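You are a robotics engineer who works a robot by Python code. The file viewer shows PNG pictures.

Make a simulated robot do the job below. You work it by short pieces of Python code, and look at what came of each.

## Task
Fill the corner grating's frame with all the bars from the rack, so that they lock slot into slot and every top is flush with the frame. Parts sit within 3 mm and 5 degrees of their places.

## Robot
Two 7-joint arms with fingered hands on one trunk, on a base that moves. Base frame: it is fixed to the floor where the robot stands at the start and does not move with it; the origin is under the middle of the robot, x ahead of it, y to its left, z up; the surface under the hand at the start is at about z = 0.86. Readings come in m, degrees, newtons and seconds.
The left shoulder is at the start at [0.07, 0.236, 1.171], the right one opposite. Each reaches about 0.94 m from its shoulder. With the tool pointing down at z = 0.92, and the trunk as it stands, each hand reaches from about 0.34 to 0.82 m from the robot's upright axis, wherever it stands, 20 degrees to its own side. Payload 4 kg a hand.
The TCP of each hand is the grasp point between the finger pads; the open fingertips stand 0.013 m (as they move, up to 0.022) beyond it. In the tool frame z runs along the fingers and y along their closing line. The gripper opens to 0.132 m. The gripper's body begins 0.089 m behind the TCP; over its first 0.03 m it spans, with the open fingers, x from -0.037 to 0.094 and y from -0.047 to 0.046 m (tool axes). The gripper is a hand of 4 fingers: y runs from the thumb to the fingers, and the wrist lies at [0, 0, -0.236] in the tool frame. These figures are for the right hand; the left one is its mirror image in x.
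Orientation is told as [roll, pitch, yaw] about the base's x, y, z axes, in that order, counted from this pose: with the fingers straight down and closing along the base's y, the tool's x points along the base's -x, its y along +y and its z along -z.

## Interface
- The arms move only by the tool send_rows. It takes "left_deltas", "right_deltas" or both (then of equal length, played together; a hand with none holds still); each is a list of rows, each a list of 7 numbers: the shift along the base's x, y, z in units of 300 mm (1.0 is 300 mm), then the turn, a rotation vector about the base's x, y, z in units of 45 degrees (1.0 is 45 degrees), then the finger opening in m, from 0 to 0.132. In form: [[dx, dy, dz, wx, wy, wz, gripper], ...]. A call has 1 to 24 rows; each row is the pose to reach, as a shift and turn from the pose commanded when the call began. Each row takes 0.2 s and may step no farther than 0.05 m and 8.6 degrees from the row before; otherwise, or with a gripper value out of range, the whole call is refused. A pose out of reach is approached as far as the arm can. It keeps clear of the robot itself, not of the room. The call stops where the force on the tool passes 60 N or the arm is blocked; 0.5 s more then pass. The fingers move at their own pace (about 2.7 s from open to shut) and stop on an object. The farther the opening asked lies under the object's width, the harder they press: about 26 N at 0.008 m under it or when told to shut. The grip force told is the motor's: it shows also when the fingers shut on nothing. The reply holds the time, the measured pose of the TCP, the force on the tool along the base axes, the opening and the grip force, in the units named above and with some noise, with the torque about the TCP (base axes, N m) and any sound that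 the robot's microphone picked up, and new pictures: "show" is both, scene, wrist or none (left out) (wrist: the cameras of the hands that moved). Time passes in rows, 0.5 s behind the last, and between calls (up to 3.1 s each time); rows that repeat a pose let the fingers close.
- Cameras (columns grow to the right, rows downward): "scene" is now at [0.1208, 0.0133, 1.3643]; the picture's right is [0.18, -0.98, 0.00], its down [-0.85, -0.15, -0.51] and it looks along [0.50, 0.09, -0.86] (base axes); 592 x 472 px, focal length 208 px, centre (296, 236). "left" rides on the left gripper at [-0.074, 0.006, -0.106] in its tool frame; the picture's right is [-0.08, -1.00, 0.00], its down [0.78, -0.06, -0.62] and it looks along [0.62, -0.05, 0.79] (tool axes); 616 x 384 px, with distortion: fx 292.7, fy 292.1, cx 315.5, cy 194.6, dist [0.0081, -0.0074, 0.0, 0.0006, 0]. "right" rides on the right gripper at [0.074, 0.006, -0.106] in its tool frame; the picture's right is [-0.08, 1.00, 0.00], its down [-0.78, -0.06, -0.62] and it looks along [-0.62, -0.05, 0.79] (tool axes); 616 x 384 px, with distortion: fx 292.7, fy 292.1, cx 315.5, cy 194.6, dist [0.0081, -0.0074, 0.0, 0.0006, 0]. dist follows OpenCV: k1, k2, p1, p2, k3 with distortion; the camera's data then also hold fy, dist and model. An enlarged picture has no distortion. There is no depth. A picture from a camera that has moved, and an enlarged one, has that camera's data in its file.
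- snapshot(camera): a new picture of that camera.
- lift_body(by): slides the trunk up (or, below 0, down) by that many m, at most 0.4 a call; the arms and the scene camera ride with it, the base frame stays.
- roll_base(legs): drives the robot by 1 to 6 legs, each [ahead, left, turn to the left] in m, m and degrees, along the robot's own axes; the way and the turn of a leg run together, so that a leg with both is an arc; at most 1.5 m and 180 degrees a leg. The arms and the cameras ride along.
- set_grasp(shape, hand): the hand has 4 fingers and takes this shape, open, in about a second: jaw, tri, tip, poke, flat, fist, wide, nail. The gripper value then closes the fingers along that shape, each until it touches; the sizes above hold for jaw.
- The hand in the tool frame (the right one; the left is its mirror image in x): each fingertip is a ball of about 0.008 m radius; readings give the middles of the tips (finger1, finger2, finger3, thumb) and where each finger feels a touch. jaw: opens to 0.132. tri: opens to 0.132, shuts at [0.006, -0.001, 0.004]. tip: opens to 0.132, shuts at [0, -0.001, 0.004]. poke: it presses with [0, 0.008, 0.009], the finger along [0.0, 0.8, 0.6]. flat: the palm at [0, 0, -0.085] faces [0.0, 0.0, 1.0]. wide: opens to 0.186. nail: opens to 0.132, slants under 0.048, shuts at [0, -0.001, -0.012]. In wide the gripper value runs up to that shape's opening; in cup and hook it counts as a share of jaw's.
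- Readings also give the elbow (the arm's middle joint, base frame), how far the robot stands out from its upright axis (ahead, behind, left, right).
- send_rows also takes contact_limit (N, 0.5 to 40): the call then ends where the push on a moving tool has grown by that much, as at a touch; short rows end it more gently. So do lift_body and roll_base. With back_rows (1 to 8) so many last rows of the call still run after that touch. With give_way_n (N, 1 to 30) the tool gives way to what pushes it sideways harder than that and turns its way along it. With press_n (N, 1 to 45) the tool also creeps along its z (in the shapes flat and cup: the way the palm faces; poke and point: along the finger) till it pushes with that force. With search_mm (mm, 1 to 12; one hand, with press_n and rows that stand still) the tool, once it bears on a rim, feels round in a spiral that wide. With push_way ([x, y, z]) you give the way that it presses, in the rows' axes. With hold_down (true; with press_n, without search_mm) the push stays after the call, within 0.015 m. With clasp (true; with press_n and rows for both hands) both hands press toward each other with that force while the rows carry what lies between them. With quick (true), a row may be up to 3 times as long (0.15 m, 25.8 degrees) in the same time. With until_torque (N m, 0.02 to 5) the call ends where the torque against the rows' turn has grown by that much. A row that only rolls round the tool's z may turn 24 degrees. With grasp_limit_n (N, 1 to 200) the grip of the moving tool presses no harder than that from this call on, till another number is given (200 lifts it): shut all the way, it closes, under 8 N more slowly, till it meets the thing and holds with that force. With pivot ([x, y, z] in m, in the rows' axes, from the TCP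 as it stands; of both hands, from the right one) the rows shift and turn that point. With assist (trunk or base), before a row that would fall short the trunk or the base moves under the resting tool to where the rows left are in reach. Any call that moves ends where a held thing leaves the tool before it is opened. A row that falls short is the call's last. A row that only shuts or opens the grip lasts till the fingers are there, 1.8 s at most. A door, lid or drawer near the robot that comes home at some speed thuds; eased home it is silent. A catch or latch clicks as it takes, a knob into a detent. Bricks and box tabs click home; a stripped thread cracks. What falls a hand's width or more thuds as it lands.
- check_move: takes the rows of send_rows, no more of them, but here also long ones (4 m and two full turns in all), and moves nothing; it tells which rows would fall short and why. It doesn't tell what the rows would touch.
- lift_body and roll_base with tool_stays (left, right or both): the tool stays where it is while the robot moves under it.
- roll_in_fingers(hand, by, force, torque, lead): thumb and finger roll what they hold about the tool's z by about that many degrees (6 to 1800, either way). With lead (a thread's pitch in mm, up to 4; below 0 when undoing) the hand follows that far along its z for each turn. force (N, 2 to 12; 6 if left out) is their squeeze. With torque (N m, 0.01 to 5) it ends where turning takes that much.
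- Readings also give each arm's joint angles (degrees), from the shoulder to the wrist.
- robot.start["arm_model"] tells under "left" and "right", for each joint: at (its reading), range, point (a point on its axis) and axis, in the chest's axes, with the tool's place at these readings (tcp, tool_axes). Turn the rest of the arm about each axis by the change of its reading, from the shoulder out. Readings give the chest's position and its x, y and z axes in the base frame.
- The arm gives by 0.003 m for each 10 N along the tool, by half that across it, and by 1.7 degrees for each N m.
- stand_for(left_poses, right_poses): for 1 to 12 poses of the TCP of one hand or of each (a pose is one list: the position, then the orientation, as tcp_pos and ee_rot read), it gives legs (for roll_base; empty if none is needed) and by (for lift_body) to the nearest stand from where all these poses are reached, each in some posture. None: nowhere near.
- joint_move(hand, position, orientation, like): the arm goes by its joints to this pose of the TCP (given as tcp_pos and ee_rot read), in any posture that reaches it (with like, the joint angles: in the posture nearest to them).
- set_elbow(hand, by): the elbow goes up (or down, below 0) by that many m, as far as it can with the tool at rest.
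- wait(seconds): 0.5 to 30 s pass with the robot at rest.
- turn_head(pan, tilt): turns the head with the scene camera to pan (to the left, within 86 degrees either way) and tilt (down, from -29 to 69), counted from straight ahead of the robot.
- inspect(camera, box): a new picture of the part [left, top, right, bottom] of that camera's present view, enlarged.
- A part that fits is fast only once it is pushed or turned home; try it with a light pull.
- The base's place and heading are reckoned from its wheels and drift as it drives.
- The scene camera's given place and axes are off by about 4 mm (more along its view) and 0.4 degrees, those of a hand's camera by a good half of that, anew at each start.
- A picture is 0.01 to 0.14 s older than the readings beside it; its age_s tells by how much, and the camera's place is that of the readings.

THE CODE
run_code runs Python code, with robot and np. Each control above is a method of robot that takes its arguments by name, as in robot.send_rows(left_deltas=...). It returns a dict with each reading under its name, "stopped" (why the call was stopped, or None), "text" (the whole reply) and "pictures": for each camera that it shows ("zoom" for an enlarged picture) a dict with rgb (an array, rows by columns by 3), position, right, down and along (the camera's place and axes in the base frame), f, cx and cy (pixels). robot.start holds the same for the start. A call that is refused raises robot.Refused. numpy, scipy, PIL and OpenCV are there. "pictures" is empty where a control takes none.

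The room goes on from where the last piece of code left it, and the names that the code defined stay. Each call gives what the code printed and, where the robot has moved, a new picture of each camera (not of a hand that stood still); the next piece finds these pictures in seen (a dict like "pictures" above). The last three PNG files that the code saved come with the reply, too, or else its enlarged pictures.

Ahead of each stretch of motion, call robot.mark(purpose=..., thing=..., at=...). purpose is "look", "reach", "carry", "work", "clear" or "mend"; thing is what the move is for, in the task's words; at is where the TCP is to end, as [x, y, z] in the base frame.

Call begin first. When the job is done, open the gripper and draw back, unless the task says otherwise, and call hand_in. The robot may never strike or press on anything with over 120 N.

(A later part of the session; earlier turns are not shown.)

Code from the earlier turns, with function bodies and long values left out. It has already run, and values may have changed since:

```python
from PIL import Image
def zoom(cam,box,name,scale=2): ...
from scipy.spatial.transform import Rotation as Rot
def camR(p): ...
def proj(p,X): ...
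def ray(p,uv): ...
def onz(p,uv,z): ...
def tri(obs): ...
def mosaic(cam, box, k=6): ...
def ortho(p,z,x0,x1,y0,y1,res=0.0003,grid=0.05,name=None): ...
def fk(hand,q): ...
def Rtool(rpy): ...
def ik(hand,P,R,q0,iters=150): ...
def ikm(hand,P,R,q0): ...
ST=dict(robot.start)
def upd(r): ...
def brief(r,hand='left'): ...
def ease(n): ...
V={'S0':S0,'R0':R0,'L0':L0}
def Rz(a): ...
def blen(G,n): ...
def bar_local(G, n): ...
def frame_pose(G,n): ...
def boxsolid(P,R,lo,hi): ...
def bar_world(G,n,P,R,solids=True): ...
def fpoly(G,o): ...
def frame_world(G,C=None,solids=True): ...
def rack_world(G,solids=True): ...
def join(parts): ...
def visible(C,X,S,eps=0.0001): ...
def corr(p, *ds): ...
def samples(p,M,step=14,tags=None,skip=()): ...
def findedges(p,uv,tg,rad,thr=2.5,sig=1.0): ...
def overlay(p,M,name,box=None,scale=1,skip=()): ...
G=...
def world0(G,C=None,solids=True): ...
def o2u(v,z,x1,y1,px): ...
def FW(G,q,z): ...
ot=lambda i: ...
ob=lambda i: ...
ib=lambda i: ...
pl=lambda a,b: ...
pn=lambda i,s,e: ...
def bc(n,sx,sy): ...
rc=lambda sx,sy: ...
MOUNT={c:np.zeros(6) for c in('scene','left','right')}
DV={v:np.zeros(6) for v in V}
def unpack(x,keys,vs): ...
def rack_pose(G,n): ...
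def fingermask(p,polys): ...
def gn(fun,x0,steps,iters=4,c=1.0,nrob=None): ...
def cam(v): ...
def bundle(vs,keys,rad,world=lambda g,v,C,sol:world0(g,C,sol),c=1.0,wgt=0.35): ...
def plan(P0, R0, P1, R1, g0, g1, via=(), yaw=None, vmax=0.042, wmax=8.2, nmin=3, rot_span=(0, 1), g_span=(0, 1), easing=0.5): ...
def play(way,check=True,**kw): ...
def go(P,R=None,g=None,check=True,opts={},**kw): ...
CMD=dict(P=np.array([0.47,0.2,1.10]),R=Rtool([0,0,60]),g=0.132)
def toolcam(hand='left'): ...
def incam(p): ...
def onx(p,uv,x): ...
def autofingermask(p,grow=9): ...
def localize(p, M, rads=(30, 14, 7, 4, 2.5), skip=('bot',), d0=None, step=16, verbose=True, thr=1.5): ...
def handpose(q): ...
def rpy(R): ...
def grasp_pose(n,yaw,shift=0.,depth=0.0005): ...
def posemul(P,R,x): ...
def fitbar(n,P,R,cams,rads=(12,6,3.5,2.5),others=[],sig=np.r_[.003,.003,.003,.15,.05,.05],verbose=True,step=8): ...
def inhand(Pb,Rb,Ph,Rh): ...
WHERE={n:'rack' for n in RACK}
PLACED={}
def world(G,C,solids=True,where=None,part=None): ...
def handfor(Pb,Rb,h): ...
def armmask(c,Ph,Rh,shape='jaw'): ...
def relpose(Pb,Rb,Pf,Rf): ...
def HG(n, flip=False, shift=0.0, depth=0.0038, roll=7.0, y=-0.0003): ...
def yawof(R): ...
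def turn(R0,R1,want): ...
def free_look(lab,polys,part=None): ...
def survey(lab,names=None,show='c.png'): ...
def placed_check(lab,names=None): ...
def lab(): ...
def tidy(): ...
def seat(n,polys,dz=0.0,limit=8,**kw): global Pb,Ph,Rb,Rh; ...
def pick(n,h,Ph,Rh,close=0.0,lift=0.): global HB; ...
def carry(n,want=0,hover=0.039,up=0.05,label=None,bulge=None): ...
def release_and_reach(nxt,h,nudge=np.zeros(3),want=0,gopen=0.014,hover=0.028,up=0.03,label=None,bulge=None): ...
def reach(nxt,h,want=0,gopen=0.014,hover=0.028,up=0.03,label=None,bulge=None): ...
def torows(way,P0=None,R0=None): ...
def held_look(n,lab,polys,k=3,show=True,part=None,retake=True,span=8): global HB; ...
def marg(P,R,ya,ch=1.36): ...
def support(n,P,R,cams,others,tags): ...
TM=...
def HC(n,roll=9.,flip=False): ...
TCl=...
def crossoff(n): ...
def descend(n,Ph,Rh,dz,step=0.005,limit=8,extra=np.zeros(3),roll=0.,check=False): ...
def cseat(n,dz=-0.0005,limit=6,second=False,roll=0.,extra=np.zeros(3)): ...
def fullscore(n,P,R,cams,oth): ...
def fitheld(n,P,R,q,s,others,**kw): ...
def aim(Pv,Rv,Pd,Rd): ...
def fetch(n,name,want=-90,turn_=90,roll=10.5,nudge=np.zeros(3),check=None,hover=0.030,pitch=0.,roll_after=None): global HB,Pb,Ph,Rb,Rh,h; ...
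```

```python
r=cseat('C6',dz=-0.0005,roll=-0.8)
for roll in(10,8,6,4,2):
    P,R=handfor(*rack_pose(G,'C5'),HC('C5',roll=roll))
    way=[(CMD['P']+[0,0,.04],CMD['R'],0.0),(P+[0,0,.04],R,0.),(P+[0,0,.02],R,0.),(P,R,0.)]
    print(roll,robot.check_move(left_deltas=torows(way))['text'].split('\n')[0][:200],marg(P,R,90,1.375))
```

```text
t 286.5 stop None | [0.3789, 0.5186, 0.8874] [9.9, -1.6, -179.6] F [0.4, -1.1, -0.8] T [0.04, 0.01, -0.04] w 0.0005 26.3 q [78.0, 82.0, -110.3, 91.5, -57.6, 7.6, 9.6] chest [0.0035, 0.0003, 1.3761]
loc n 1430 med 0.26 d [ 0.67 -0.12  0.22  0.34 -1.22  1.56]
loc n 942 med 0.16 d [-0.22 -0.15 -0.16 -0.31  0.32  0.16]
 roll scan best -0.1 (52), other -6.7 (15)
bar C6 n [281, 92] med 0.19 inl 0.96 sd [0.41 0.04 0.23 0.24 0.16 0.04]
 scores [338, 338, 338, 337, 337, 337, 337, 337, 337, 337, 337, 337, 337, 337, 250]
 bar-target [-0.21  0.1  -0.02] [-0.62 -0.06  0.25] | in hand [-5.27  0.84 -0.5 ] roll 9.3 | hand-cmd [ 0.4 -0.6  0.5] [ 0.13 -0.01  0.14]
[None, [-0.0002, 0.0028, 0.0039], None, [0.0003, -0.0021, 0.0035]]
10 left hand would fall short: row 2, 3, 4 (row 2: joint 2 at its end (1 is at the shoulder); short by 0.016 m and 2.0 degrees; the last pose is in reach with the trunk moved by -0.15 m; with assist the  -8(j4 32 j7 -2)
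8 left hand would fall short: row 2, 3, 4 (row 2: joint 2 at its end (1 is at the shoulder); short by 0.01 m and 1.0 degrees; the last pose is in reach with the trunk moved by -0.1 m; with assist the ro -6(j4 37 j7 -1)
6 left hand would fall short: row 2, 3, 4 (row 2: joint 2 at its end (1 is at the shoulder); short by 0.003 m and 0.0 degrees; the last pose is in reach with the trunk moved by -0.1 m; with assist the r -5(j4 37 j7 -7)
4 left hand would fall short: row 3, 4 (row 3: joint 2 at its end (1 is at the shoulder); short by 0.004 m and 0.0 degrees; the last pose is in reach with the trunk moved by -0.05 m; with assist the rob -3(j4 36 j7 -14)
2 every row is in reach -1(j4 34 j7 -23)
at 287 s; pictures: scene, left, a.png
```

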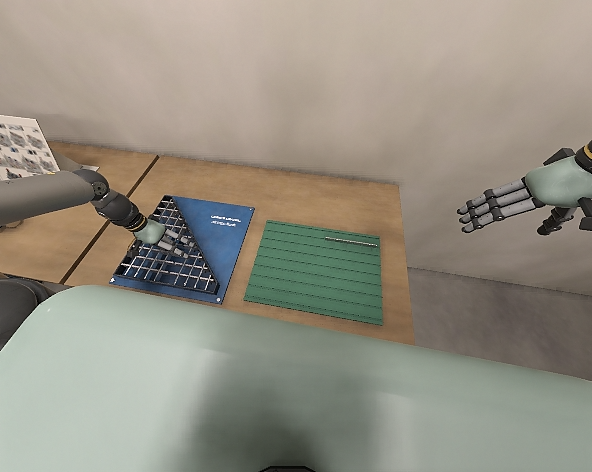

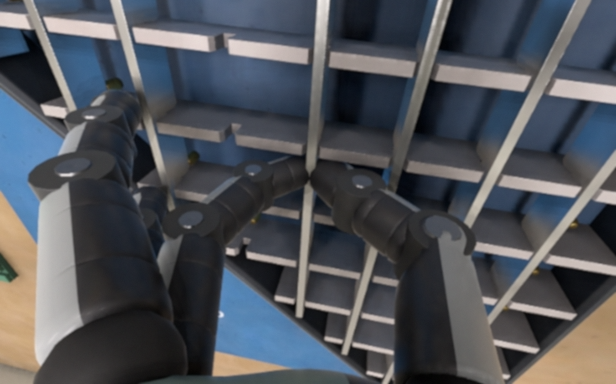

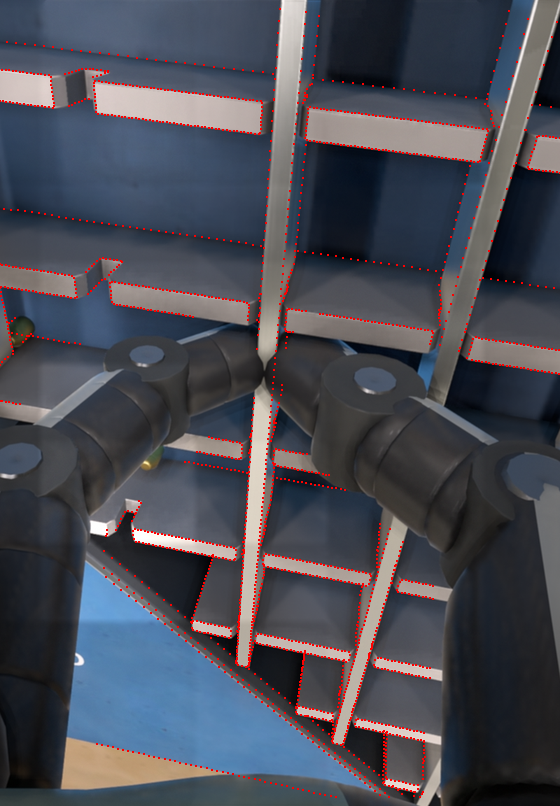

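```python
def HC5(roll,pitch):
    h_=HC('C5',roll=roll);c=np.array([0,0,0.0037]);ax=h_[1][:,1]*-1
    Q=Rot.from_rotvec(ax*np.radians(pitch)).as_matrix();return c+Q@(h_[0]-c),Q@h_[1]
for roll,pitch in[(10,5),(10,-5),(8,4),(8,-4),(8,-6),(7,-5),(9,-6)]:
    P,R=handfor(*rack_pose(G,'C5'),HC5(roll,pitch))
    way=[(CMD['P']+[0,0,.04],CMD['R'],0.0),(P+[0,0,.04],R,0.),(P+[0,0,.02],R,0.),(P,R,0.)]
    print(roll,pitch,(-R[:,2]*0.236).round(3),robot.check_move(left_deltas=torows(way))['text'].split('\n')[0][:140],marg(P,R,90,1.375))
Image.new('RGB',(8,8)).save('a.png')
```

```text
10 5 [ 0.041 -0.02   0.232] left hand would fall short: row 2, 3, 4 (row 2: joint 2 at its end (1 is at the shoulder); short by 0.04 m and 5.0 degrees; no clear posture -22(j4 25 j7 6)
10 -5 [0.041 0.02  0.232] left hand would fall short: row 4 (row 4: joint 2 at its end (1 is at the shoulder); short by 0.014 m and 0.0 degrees; the last pose is in r -1(j4 39 j7 -7)
8 4 [ 0.033 -0.016  0.233] left hand would fall short: row 2, 3, 4 (row 2: joint 2 at its end (1 is at the shoulder); short by 0.028 m and 4.0 degrees; no clear postur -14(j4 26 j7 -3)
8 -4 [0.033 0.016 0.233] left hand would fall short: row 4 (row 4: joint 2 at its end (1 is at the shoulder); short by 0.008 m and 0.0 degrees; the last pose is in r -1(j4 38 j7 -11)
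8 -6 [0.033 0.025 0.232] every row is in reach 1(j4 39 j7 -16)
7 -5 [0.029 0.021 0.233] every row is in reach 0(j4 38 j7 -17)
9 -6 [0.037 0.025 0.232] every row is in reach 0(j4 39 j7 -13)
at 287 s; pictures: scene, a.png
```

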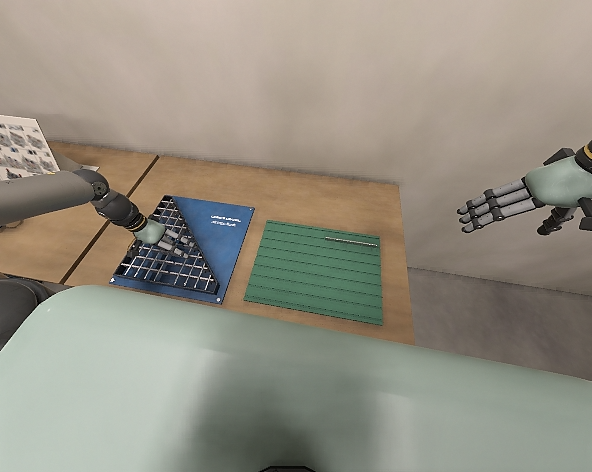

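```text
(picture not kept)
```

```python
h=HC5(7,-7)
r=release_and_reach('C5',h,want=-90,gopen=0.011,hover=0.028,label='five-slot cross bar on the rack')
l=lab();Ph,Rh=free_look(l,TM);P0,R0=handpose(corr(V[l],MOUNT['left']));Pr=(P0+np.array(ST['left_tcp_pos']))/2;print(' vision-reading',((Ph-Pr)*1000).round(1))
if np.abs(Ph-Pr).max()>0.0025:Ph,Rh=Pr+[-0.0006,0,-0.0004],R0;print(' using readings')
r=pick('C5',h,Ph,Rh);HB=HC5(9.5,-7);HB=(HB[0],HB[1]@Rot.from_euler('y',0.7,degrees=True).as_matrix())
r=carry('C5',want=90,hover=0.031,up=0.052,label='five-slot cross bar, to its slots in the frame')
l=lab();Ph,Rh,Pb,Rb=held_look('C5',l,TCl);placed_check(l,['T9','T8','T7','T6','T5','C6']);print(crossoff('C5'))
```

```text
t 287.8 stop None | [0.3779, 0.5207, 0.8861] [9.9, -1.6, -179.5] F [0.4, -0.6, -0.3] T [-0.01, 0.0, 0.02] w 0.0113 0.0 q [77.9, 82.0, -110.3, 91.3, -57.5, 7.6, 9.4] chest [0.0033, 0.0003, 1.3762]
t 292.8 stop None | [0.535, -0.1284, 0.9005] [6.9, 6.9, 90.3] F [-0.2, 0.4, -0.7] T [0.0, -0.03, -0.02] w 0.0109 0.1 q [82.5, -15.5, -117.6, 46.8, -62.1, 20.7, -22.4] chest [0.0054, -0.0023, 1.3766]
loc n 668 med 0.47 d [ 0.03  0.62  1.12 -0.37 -0.49  0.58]
 hand-cmd [-1.9  0.3 -1. ] [0.14 0.06 0.12]
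 vision-reading [-0.1 -0.6  0.2]
t 295.4 stop None | [0.5371, -0.1286, 0.8745] [7.0, 6.9, 90.4] F [-0.9, -0.1, -0.2] T [0.02, 0.01, -0.03] w 0.0024 25.6 q [79.1, -18.5, -120.9, 40.1, -60.2, 22.5, -24.4] chest [0.0054, -0.0025, 1.3766]
 touch [None, [0.0002, 0.0019, 0.0043], None, [0.0004, -0.0023, 0.0027]]
 rows 20
t 300.6 stop None | [0.3537, 0.4797, 0.9181] [9.2, 7.5, -179.9] F [-0.2, 0.6, -1.7] T [0.01, 0.0, -0.02] w 0.0023 26.1 q [77.6, 94.6, -107.6, 111.2, -51.9, -2.2, 12.6] chest [0.0031, -0.0, 1.3728]
 touch [None, [-0.0003, 0.0023, 0.0046], None, [-0.0004, -0.002, 0.0026]]
loc n 1525 med 0.34 d [ 0.51 -0.17 -0.28 -1.66 -1.12  0.31]
loc n 926 med 0.17 d [-0.19 -0.18 -0.23 -0.42  0.21  0.26]
 roll scan best -1.1 (79), other -7.3 (15)
bar C5 n [382, 86] med 0.18 inl 0.91 sd [0.39 0.04 0.24 0.18 0.18 0.03]
 scores [374, 372, 372, 372, 372, 372, 372, 372, 372, 372, 372, 372, 372, 372, 307]
 bar-target [ 0.07 -1.96 30.25] [-0.77 -0.01 -0.4 ] | in hand [ 3.22  0.63 -0.21] roll 8.4 | hand-cmd [ 1.  -1.9 -0.1] [ 0.22  0.25 -0.12]
  placed T9 [0.1  0.05 0.  ] [ 0.13 -0.05 -0.05]
  placed T8 [ 0.07  0.13 -0.05] [ 0.37 -0.01 -0.04]
  placed T7 [ 0.25  0.09 -0.02] [ 0.57 -0.01 -0.04]
  placed T6 [-0.11 -0.15  0.02] [ 0.67  0.   -0.09]
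  placed T5 [-0.07 -0.02  0.07] [0.94 0.01 0.  ]
  placed C6 [-0.17  0.14 -0.17] [-0.18 -0.03  0.23]
[-0.     -0.0001  0.    ]
at 301 s; pictures: scene, left, a.png, b.png
```

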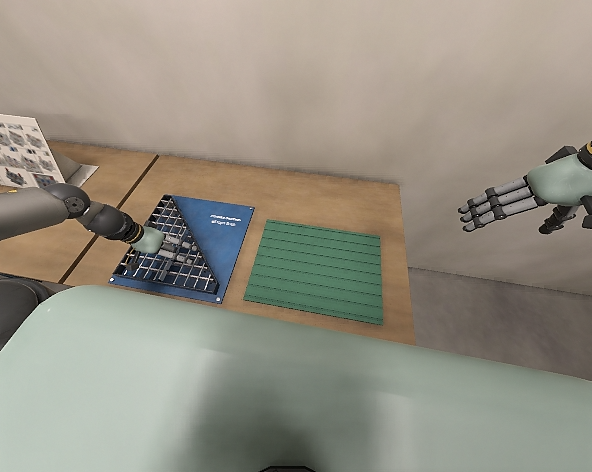

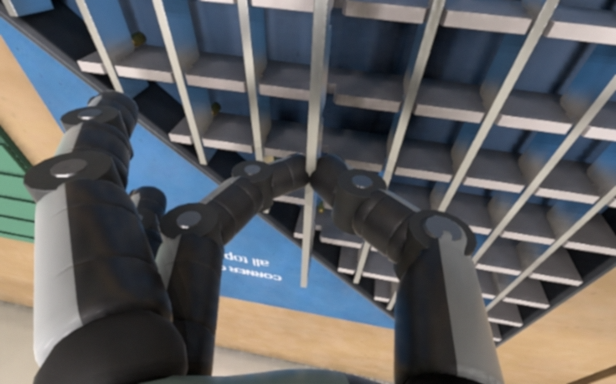

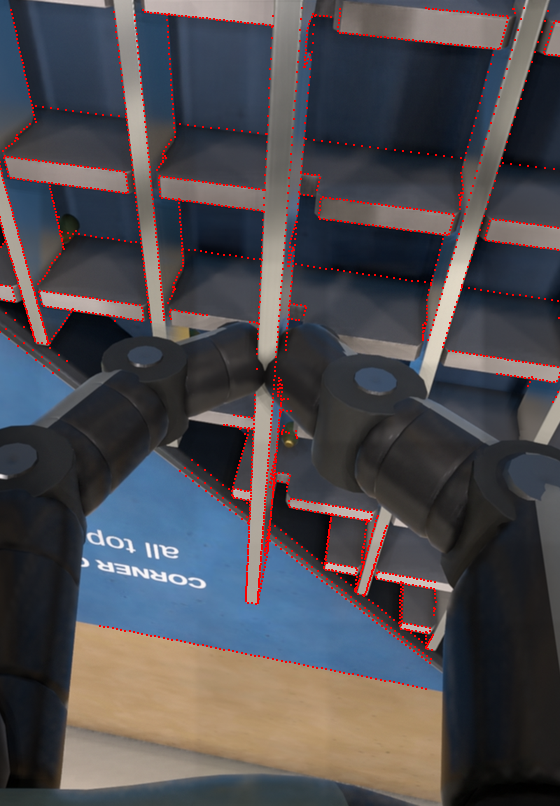

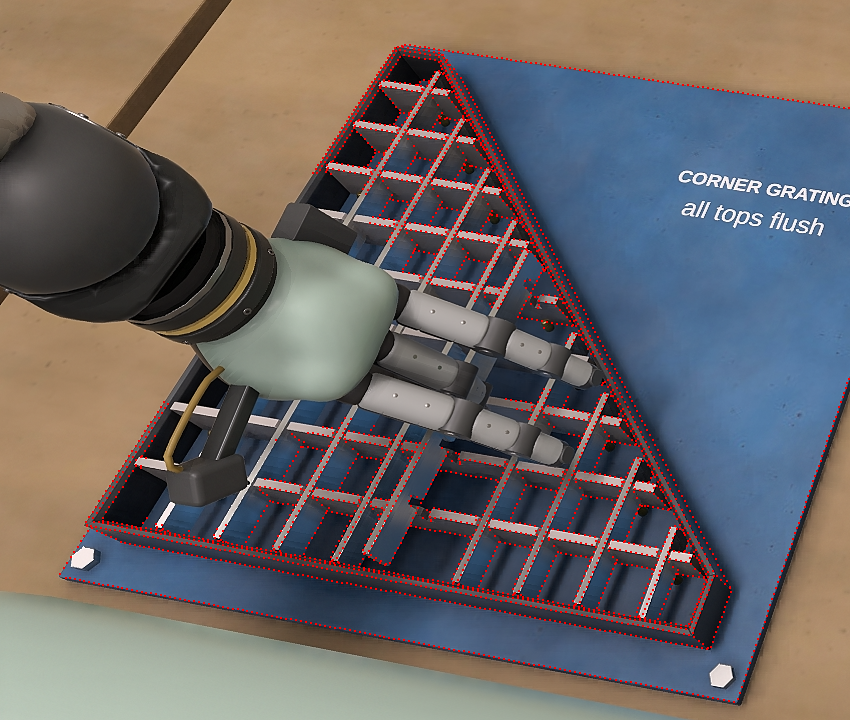

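```python
r=cseat('C5',dz=0.0015,roll=-1.2,limit=5);print(r['left_fingertips'])
```

```text
t 302.4 stop None | [0.3533, 0.4827, 0.8883] [9.7, 7.6, -179.3] F [-0.8, -0.5, -0.2] T [0.04, 0.01, 0.03] w 0.0022 25.1 q [74.5, 92.1, -110.0, 107.8, -46.1, -1.8, 11.7] chest [0.003, -0.0003, 1.3728]
loc n 1589 med 0.31 d [ 1.2   0.41 -0.19 -0.55  1.02  0.67]
loc n 909 med 0.18 d [-0.21 -0.09 -0.19 -0.3   0.36  0.16]
 roll scan best 0.3 (54), other -6.3 (18)
bar C5 n [309, 70] med 0.19 inl 0.97 sd [0.41 0.04 0.26 0.21 0.19 0.04]
 scores [347, 347, 347, 347, 347, 347, 347, 347, 347, 346, 346, 346, 346, 342, 278]
 bar-target [0.18 0.22 2.08] [-1.13 -0.1  -0.1 ] | in hand [ 2.96  0.85 -0.37] roll 8.5 | hand-cmd [ 1.  -1.   0.1] [0.17 0.2  0.07]
[None, [0.0003, 0.002, 0.0043], None, [0.0007, -0.0018, 0.0033]]
[[-0.0228, 0.0796, 0.0048], [0.0005, 0.0071, 0.0038], [0.023, 0.0782, 0.0047], [0.0002, -0.0072, 0.0021]]
at 302 s; pictures: scene, left, a.png
```

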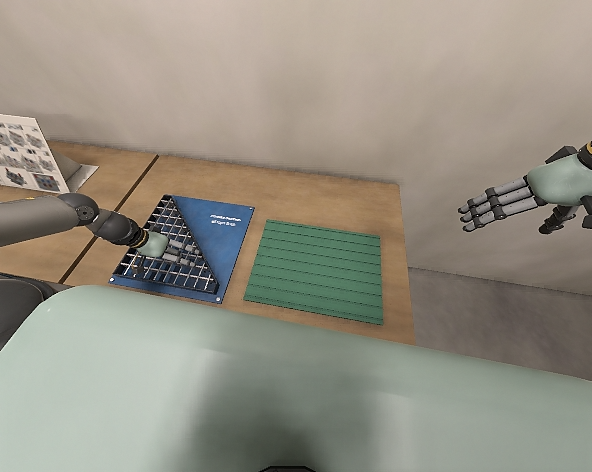

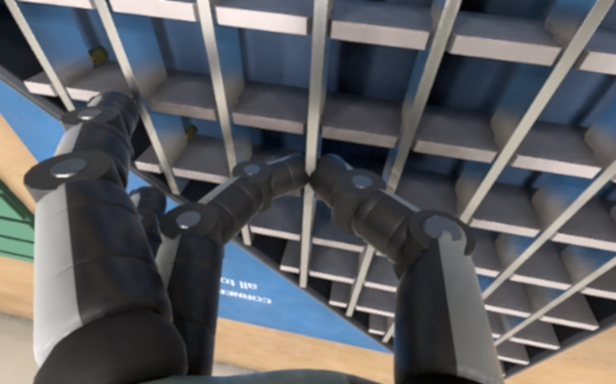

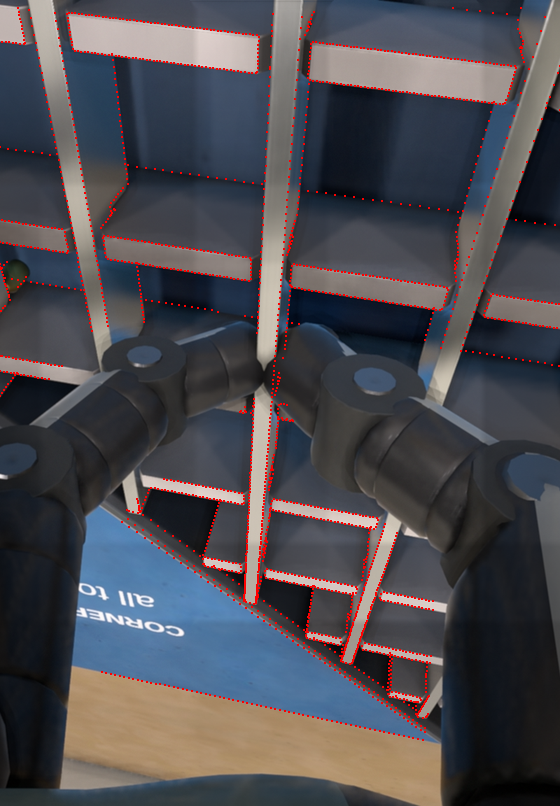

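```python
Pt=np.array([0.31,0.62,1.06]);Rt=Rtool([9,0,180])
robot.mark(purpose='clear',thing='finished grating',at=[*map(float,Pt)])
P0=CMD['P']+[0,0,-0.0007]
r=play([(P0,CMD['R'],0.0),(P0,CMD['R'],0.012)],check=False);assert r['left_grip_width']>0.008
WHERE['C5']='frame';P,R=frame_pose(G,'C5');PLACED['C5']=(np.r_[Pb[:2],P[2]],R)
r=go(Pt,Rt,0.132,via=[P0+[0,0,0.06]],g_span=(0.18,0.7),nmin=12,rot_span=(0.15,1))
p=mosaic('left',[0,0,616,384],k=4);V['LF']=p;V['LFs']=mosaic('scene',[98,180,262,310])
Image.fromarray(V['LFs']['rgb'][40:760,:850]).resize((1275,1080),Image.LANCZOS).save('a.png');Image.fromarray(p['rgb']).resize((1386,864),Image.LANCZOS).save('b.png')
```

```text
t 304.1 stop None | [0.3522, 0.4839, 0.8885] [9.7, 7.6, -179.3] F [-0.1, 0.1, -0.9] T [0.0, 0.01, -0.03] w 0.0119 0.0 q [74.4, 92.2, -110.1, 107.8, -45.9, -1.8, 11.5] chest [0.0032, -0.0001, 1.3728]
t 307.0 stop None | [0.3123, 0.6206, 1.062] [8.8, 0.1, 179.8] F [-0.5, 0.6, 0.2] T [0.01, 0.0, -0.03] w 0.1007 0.1 q [57.9, 102.0, -65.3, 93.5, -83.7, 14.7, -7.1] chest [0.0025, 0.0013, 1.3714]
at 307 s; pictures: scene, left, a.png, b.png
```

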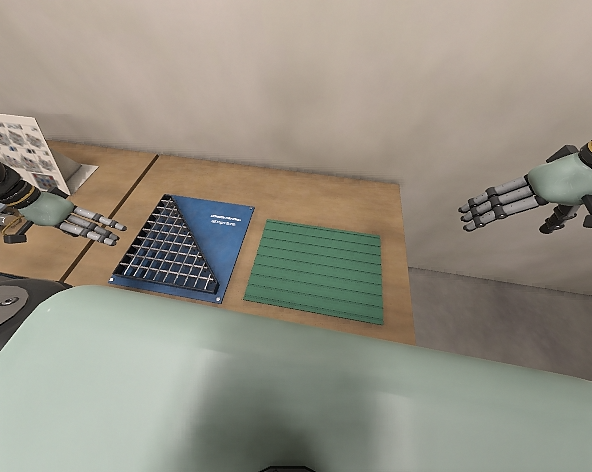

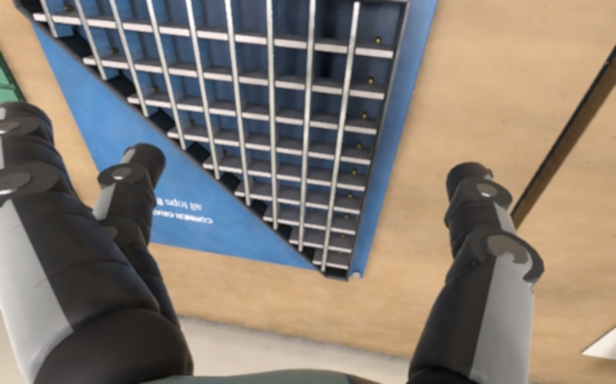

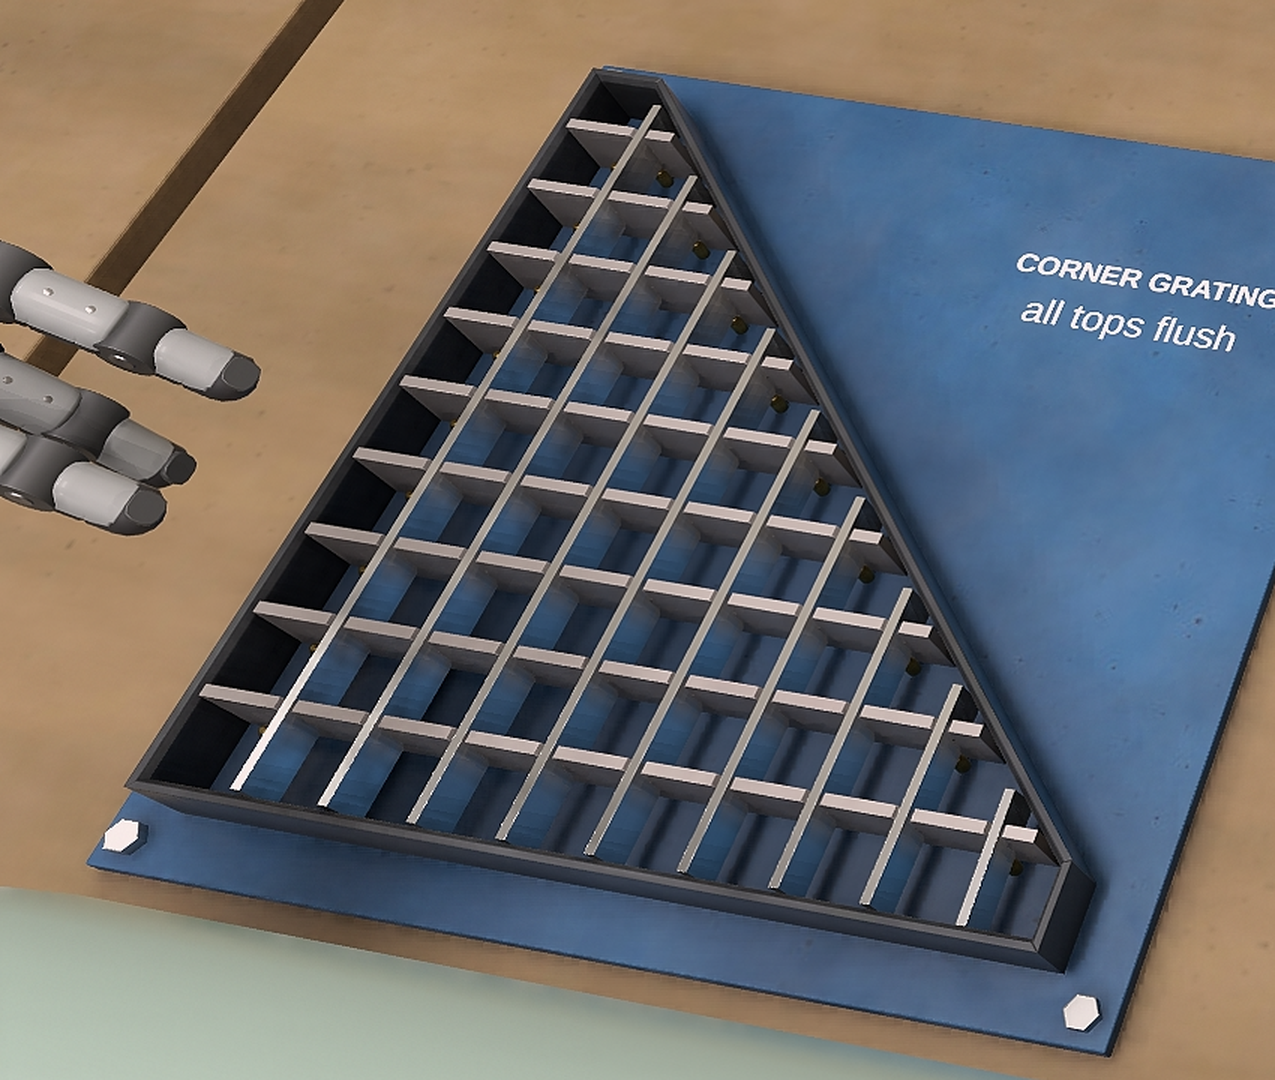

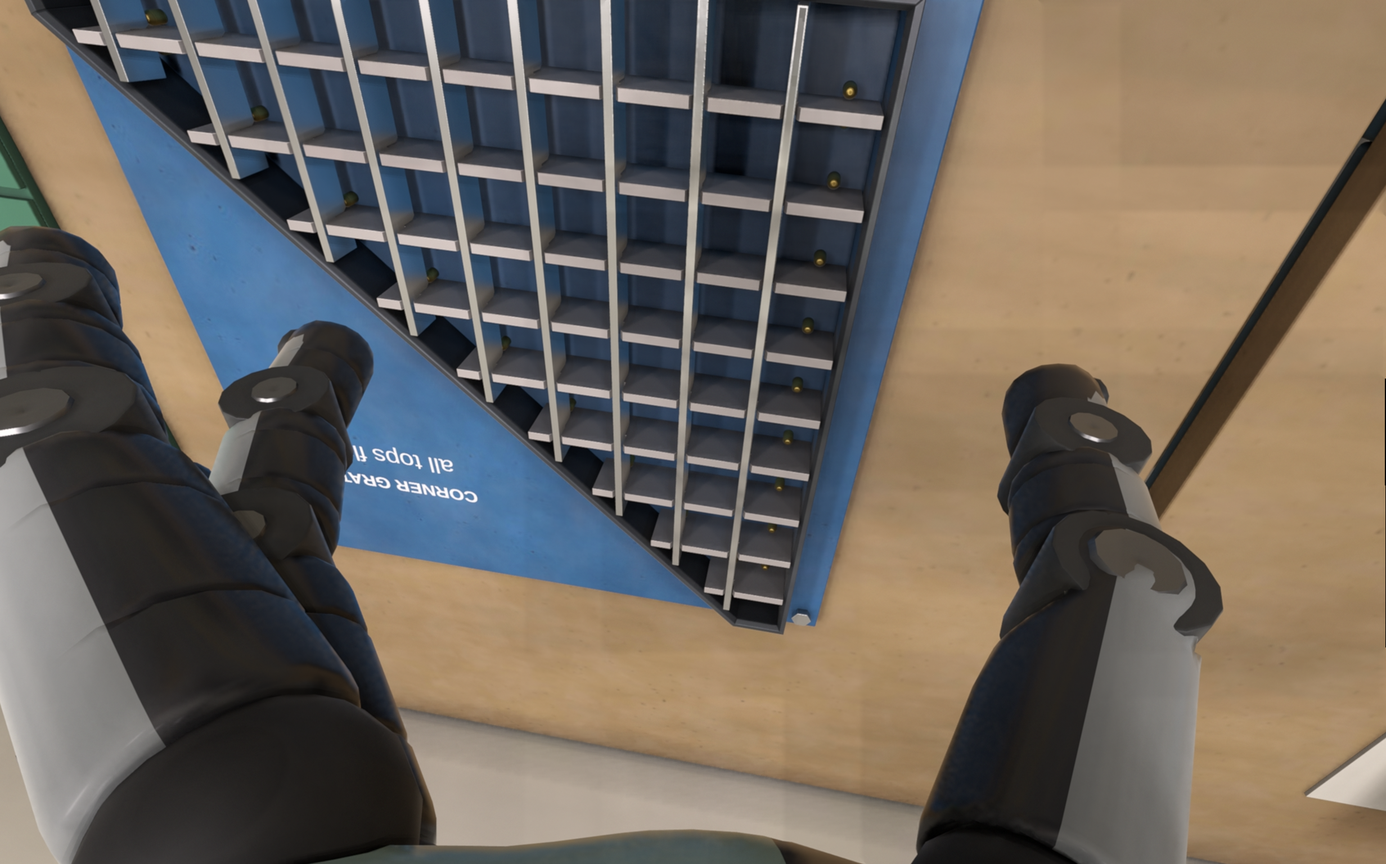

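```python
V['LF']['mask']=fingermask(V['LF'],[[(0,384),(0,92),(55,100),(95,165),(135,136),(175,150),(160,250),(205,384)],[(400,384),(440,230),(440,160),(490,155),(550,260),(540,384)]])
V['LFs']['mask']=np.zeros(V['LFs']['rgb'].shape[:2],bool);V['LFs']['mask'][190:410,:185]=True
for v,rads in(('LF',(24,12,6,3.5,2.5)),('LFs',(4,2))):
    c=corr(V[v],MOUNT[V[v]['cam']]);DV[v],med=localize(c,world(G,c['position'],part='frame'),rads=rads)
q,s=cam('LF'),cam('LFs');FIN={}
for n in sorted(PLACED):
    oth=join([frame_world(G)]+[bar_world(G,m,*PLACED[m]) for m in PLACED if m!=n])[3];res=[]
    for dp,dz in ([(0,0),(0,2),(-2,0),(2,0),(-4,0)] if n in('C1','T1','C2') else [(0,0),(0,2)]):
        a=fitbar(n,*posemul(*PLACED[n],np.r_[0,0,dz/1000,0,np.radians(dp),0]),[q,s],rads=(7,4,2.5),others=oth,sig=np.r_[.005,.005,.005,.1,.1,.1],verbose=False,step=6);res.append((fullscore(n,*a,[q,s],oth),a))
    P,R=max(res,key=lambda t:t[0])[1];FIN[n]=(P,R);L=blen(G,n)
    print(n,*relpose(P,R,*frame_pose(G,n)),'end heights over frame top (mm):',[round(float((P+R[:,0]*e*L/2)[2]-G['zf'])*1000,2) for e in(-1,1)])
z=zoom('scene',[188,266,228,298],'a',scale=2);z=zoom('left',[10,0,150,90],'b',scale=2)
```

```text
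loc n 2389 med 0.30 d [ 0.71 -0.23  1.45 -0.32 -1.63  0.03]
loc n 1352 med 0.16 d [-0.4  -0.11 -0.25 -0.35  0.42  0.11]
C1 [-0.78 -0.28 -0.95] [-0.83 -3.9   0.02] end heights over frame top (mm): [-2.71, 0.82]
C2 [ 0.22  0.34 -0.39] [-0.71 -0.13 -0.08] end heights over frame top (mm): [-0.49, -0.29]
C3 [ 0.14 -0.12 -0.23] [-0.6  -0.21  0.08] end heights over frame top (mm): [-0.46, -0.01]
C4 [ 0.06 -0.3  -0.13] [-0.53 -0.07  0.09] end heights over frame top (mm): [-0.23, -0.03]
C5 [ 0.21  0.1  -0.13] [-0.41 -0.05 -0.1 ] end heights over frame top (mm): [-0.22, -0.05]
C6 [-0.15  0.07 -0.13] [-0.38 -0.04  0.24] end heights over frame top (mm): [-0.2, -0.05]
C7 [-0.12 -0.28 -0.1 ] [-0.24 -0.03  0.11] end heights over frame top (mm): [-0.16, -0.03]
C8 [ 0.36 -0.08 -0.08] [-0.34 -0.    0.09] end heights over frame top (mm): [-0.08, -0.07]
C9 [ 0.45 -0.27 -0.04] [-1.13  0.02  0.12] end heights over frame top (mm): [0.02, -0.1]
T1 [-0.18 -0.29  0.12] [ 4.62 -0.67 -0.5 ] end heights over frame top (mm): [-0.17, 0.41]
T2 [ 0.01 -0.25  0.14] [ 0.95 -0.17 -0.01] end heights over frame top (mm): [0.01, 0.27]
T3 [ 0.06 -0.17  0.04] [ 0.76 -0.11 -0.16] end heights over frame top (mm): [-0.08, 0.15]
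T4 [-0.12 -0.    0.  ] [ 0.62 -0.1  -0.05] end heights over frame top (mm): [-0.13, 0.14]
T5 [-0.07  0.07 -0.  ] [ 0.55 -0.07 -0.04] end heights over frame top (mm): [-0.13, 0.12]
T6 [ 0.   -0.1  -0.01] [ 0.42 -0.05 -0.09] end heights over frame top (mm): [-0.11, 0.09]
T7 [0.34 0.1  0.  ] [ 0.33 -0.04 -0.03] end heights over frame top (mm): [-0.08, 0.09]
T8 [ 0.19  0.12 -0.02] [ 0.26  0.09 -0.  ] end heights over frame top (mm): [0.21, -0.24]
T9 [ 0.21  0.06 -0.08] [ 0.08  0.09 -0.02] end heights over frame top (mm): [0.18, -0.33]
at 307 s; pictures: a.png, b.png
```

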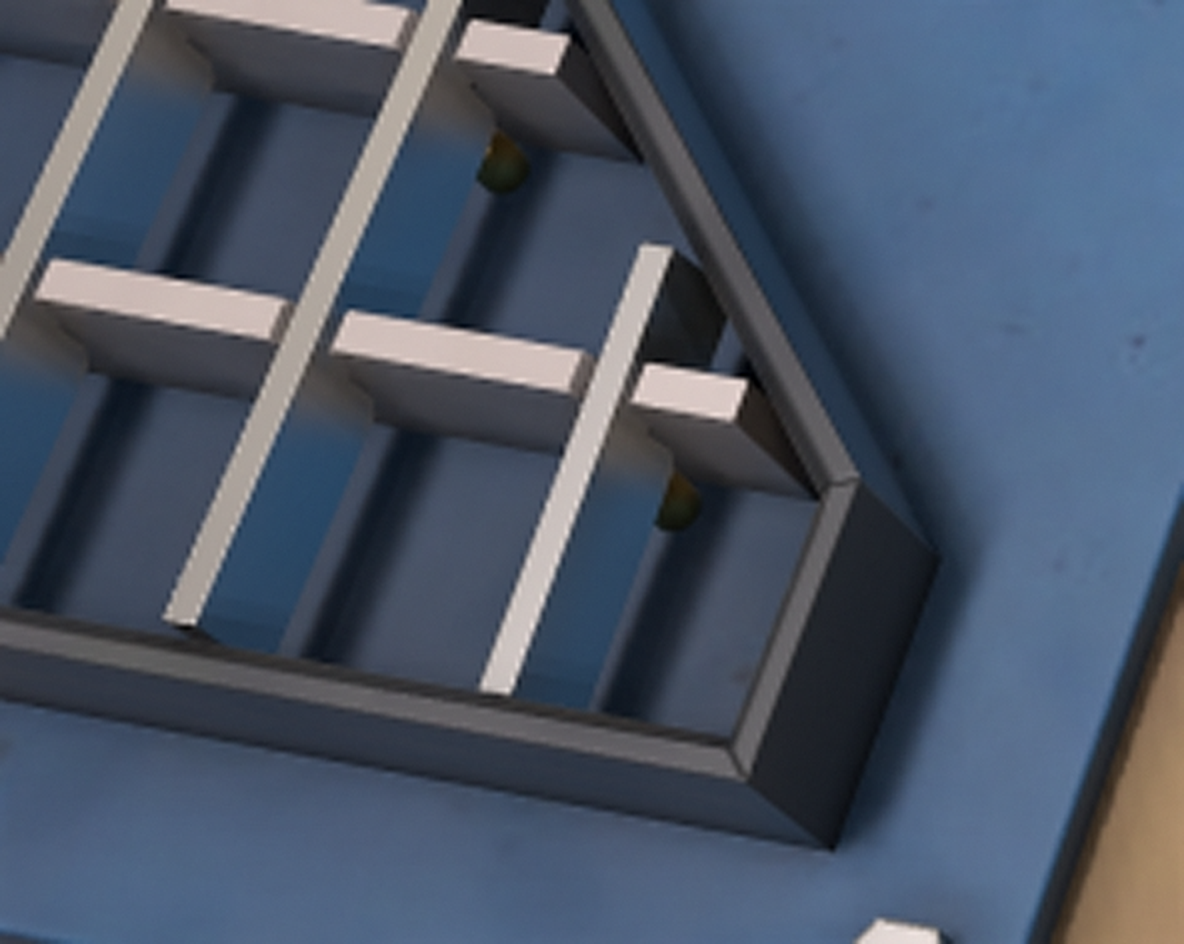

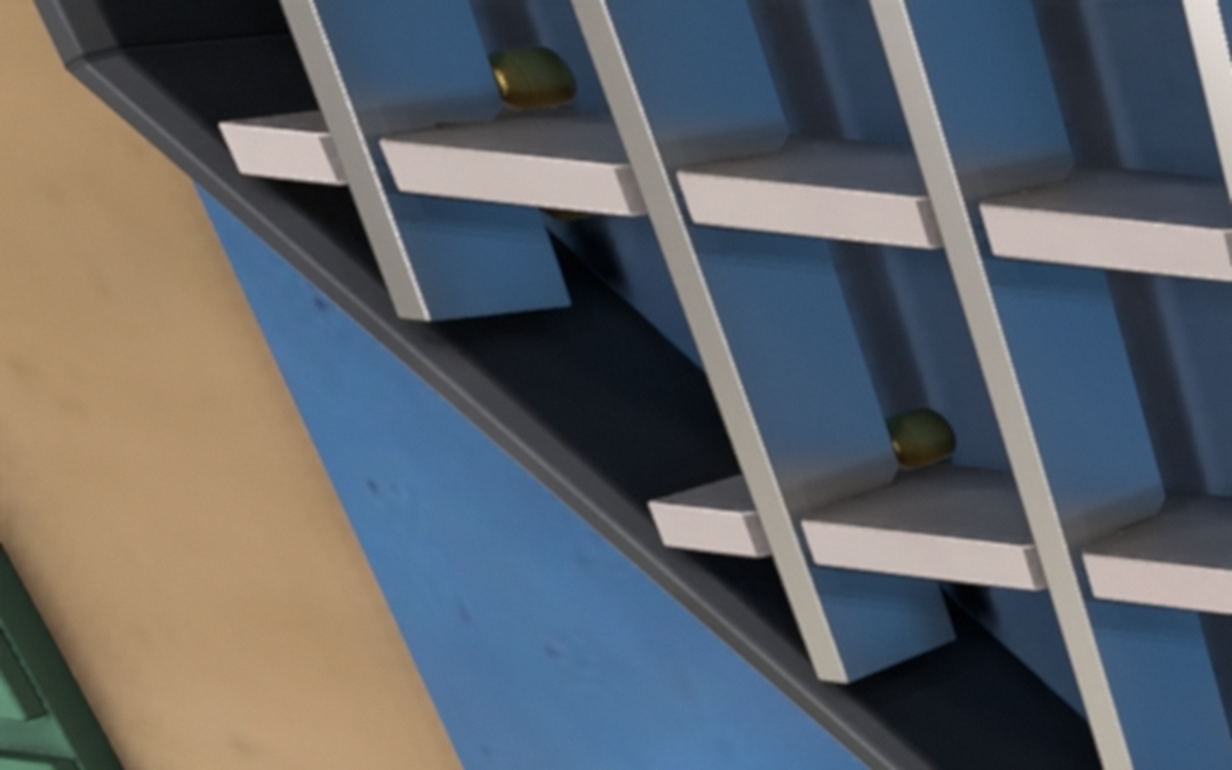

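```python
for n in FIN:
    if n!='T1':PLACED[n]=FIN[n]
def local(camname,box,mount,v):
    p=mosaic(camname,box,k=6);c=corr(p,MOUNT[mount],DV[v]);Mf=frame_world(G,c['position']);M=world(G,c['position'],part='frame')
    d,med=localize(c,M,rads=(4,2.5),step=6,skip=('bot','vert','cslotb','cslotv','slotb','slotv'));return corr(c,d)
sv=dict(PLACED)
for n in('T9','T8','T7','C2','C3'):
    P,R=PLACED[n];Pf,Rf=frame_pose(G,n);yaw=Rot.from_matrix(Rf.T@R).as_rotvec()[2];PLACED[n]=(np.r_[P[:2],Pf[2]],Rf@Rz(yaw))
q2=local('left',[0,0,200,110],'left','LF');s2=local('scene',[150,240,245,310],'scene','LFs')
oth=join([frame_world(G)]+[bar_world(G,m,*PLACED[m]) for m in PLACED if m!='C1'])[3]
for dp in(-1.5,0,1.5,3.5):
    P,R=fitbar('C1',*posemul(*PLACED['C1'],np.r_[0,0,0,0,np.radians(dp),0]),[q2,s2],rads=(9,5,3,2.5),others=oth,sig=np.r_[.005,.005,.005,.1,.1,.1],step=4);L=blen(G,'C1')
    print(*relpose(P,R,*frame_pose(G,'C1')),[round(float((P+R[:,0]*e*L/2)[2]-G['zf'])*1000,2) for e in(-1,1)],round(fullscore('C1',P,R,[q2,s2],oth)))
    if dp==0:PC=(P,R)
M=join([frame_world(G,s2['position'])]+[bar_world(G,m,*(PC if m=='C1' else PLACED[m])) for m in PLACED]);overlay(s2,M,'a.png',box=(250,170,430,330),scale=5)
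oth=join([frame_world(G)]+[bar_world(G,m,*PLACED[m]) for m in PLACED if m!='T1'])[3]
q3=local('left',[260,200,400,300],'left','LF');s3=local('scene',[130,182,228,260],'scene','LFs')
for dr in(-1.5,0,2,4.5):
    P,R=fitbar('T1',*posemul(*PLACED['T1'],np.r_[0,0,0,np.radians(dr),0,0]),[q3,s3],rads=(4,2.5),others=oth,sig=np.r_[.005,.005,.005,.1,.1,.1],step=4)
    print(*relpose(P,R,*frame_pose(G,'T1')),round(fullscore('T1',P,R,[q3,s3],oth)))
overlay(q3,world(G,q3['position'],part='frame'),'b.png',box=(220,200,640,520),scale=2.4)
```

```text
loc n 1558 med 0.16 d [-0.14 -0.17  0.03 -0.67  0.05  0.36]
loc n 1389 med 0.13 d [ 0.03 -0.21 -0.18 -0.16  0.05 -0.1 ]
bar C1 n [195, 71] med 0.21 inl 0.97 sd [0.11 0.16 0.16 0.36 0.47 0.5 ]
[-0.76 -0.41 -0.65] [-0.99 -4.04  0.11] [-2.47, 1.17] 152
bar C1 n [194, 71] med 0.20 inl 0.98 sd [0.12 0.16 0.16 0.36 0.47 0.49]
[-0.76 -0.41 -0.65] [-0.98 -4.02  0.1 ] [-2.47, 1.17] 152
bar C1 n [194, 71] med 0.20 inl 0.98 sd [0.12 0.16 0.16 0.36 0.47 0.49]
[-0.76 -0.41 -0.65] [-0.98 -4.01  0.09] [-2.46, 1.16] 152
bar C1 n [194, 71] med 0.19 inl 0.98 sd [0.12 0.16 0.16 0.36 0.47 0.49]
[-0.76 -0.41 -0.65] [-0.98 -3.99  0.08] [-2.45, 1.16] 153
loc n 1254 med 0.32 d [ 0.26  0.06 -0.1   0.16 -0.65 -0.46]
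loc n 1696 med 0.12 d [-0.03 -0.19 -0.46 -0.15  0.3  -0.14]
bar T1 n [166, 59] med 0.33 inl 0.90 sd [0.14 0.56 0.45 1.46 0.6  0.76]
[-0.26 -0.43  0.23] [ 1.72 -0.12  0.21] 110
bar T1 n [164, 60] med 0.31 inl 0.89 sd [0.14 0.55 0.47 1.49 0.61 0.76]
[-0.26 -0.45  0.25] [ 1.92 -0.16  0.17] 110
bar T1 n [211, 61] med 0.17 inl 0.90 sd [0.14 0.56 0.52 0.39 0.62 0.7 ]
[-0.28 -0.31  0.13] [ 4.6  -0.54 -0.32] 133
bar T1 n [212, 59] med 0.16 inl 0.91 sd [0.14 0.54 0.54 0.39 0.63 0.68]
[-0.28 -0.25  0.08] [ 4.61 -0.59 -0.37] 135
at 307 s; pictures: a.png, b.png
```

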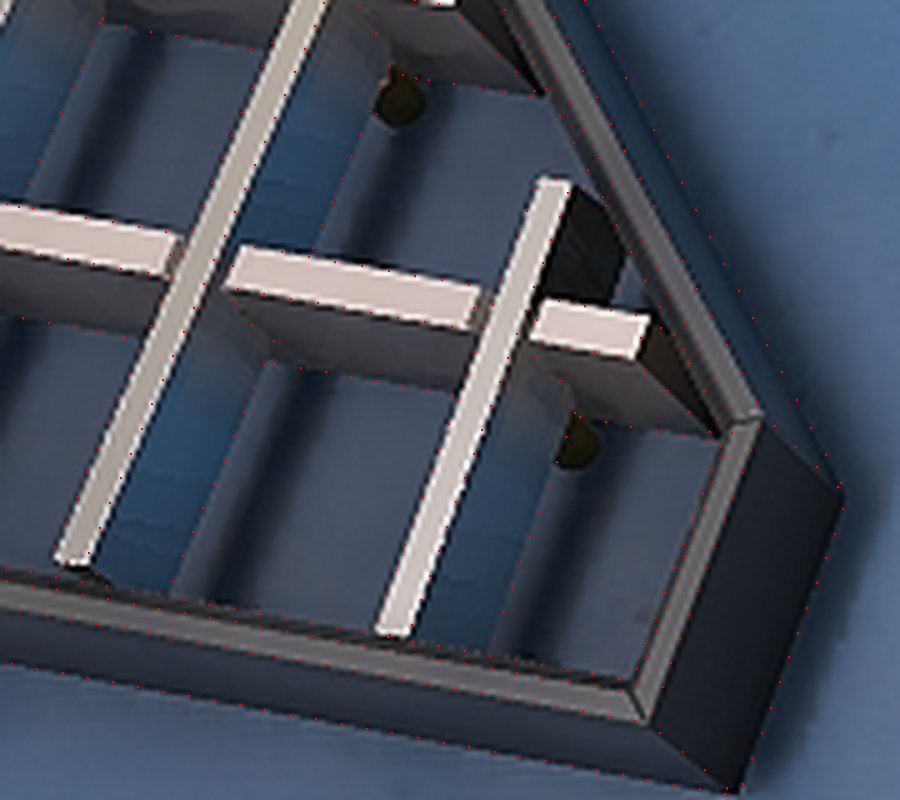

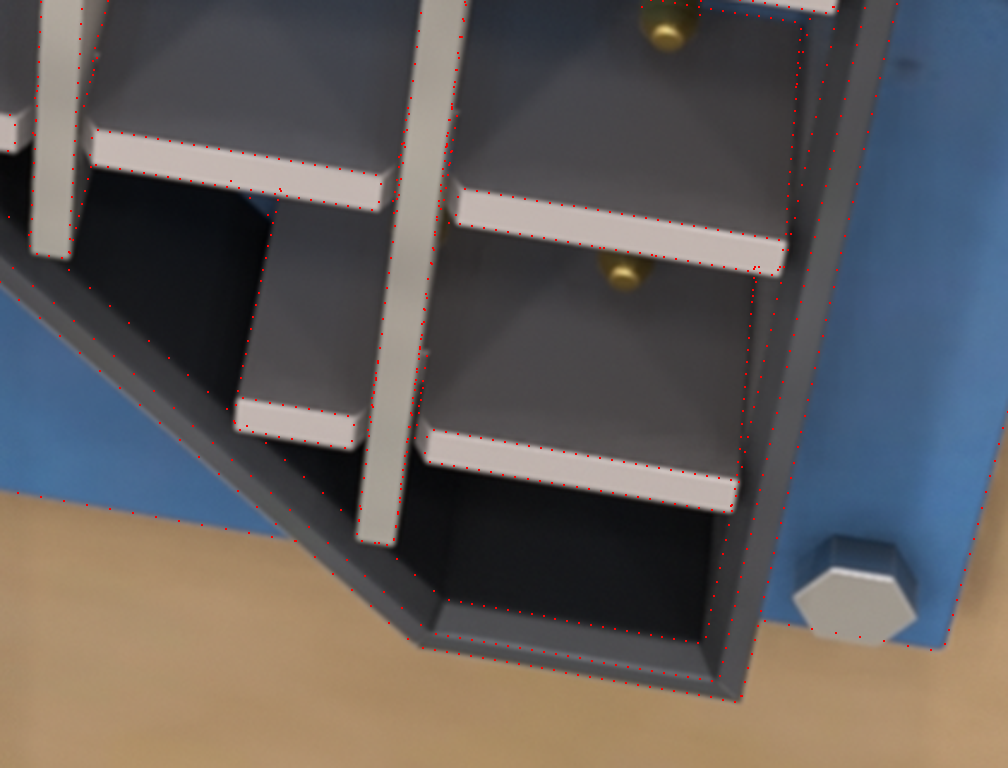

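Request:
hand_in()

```text
Handed in.
```

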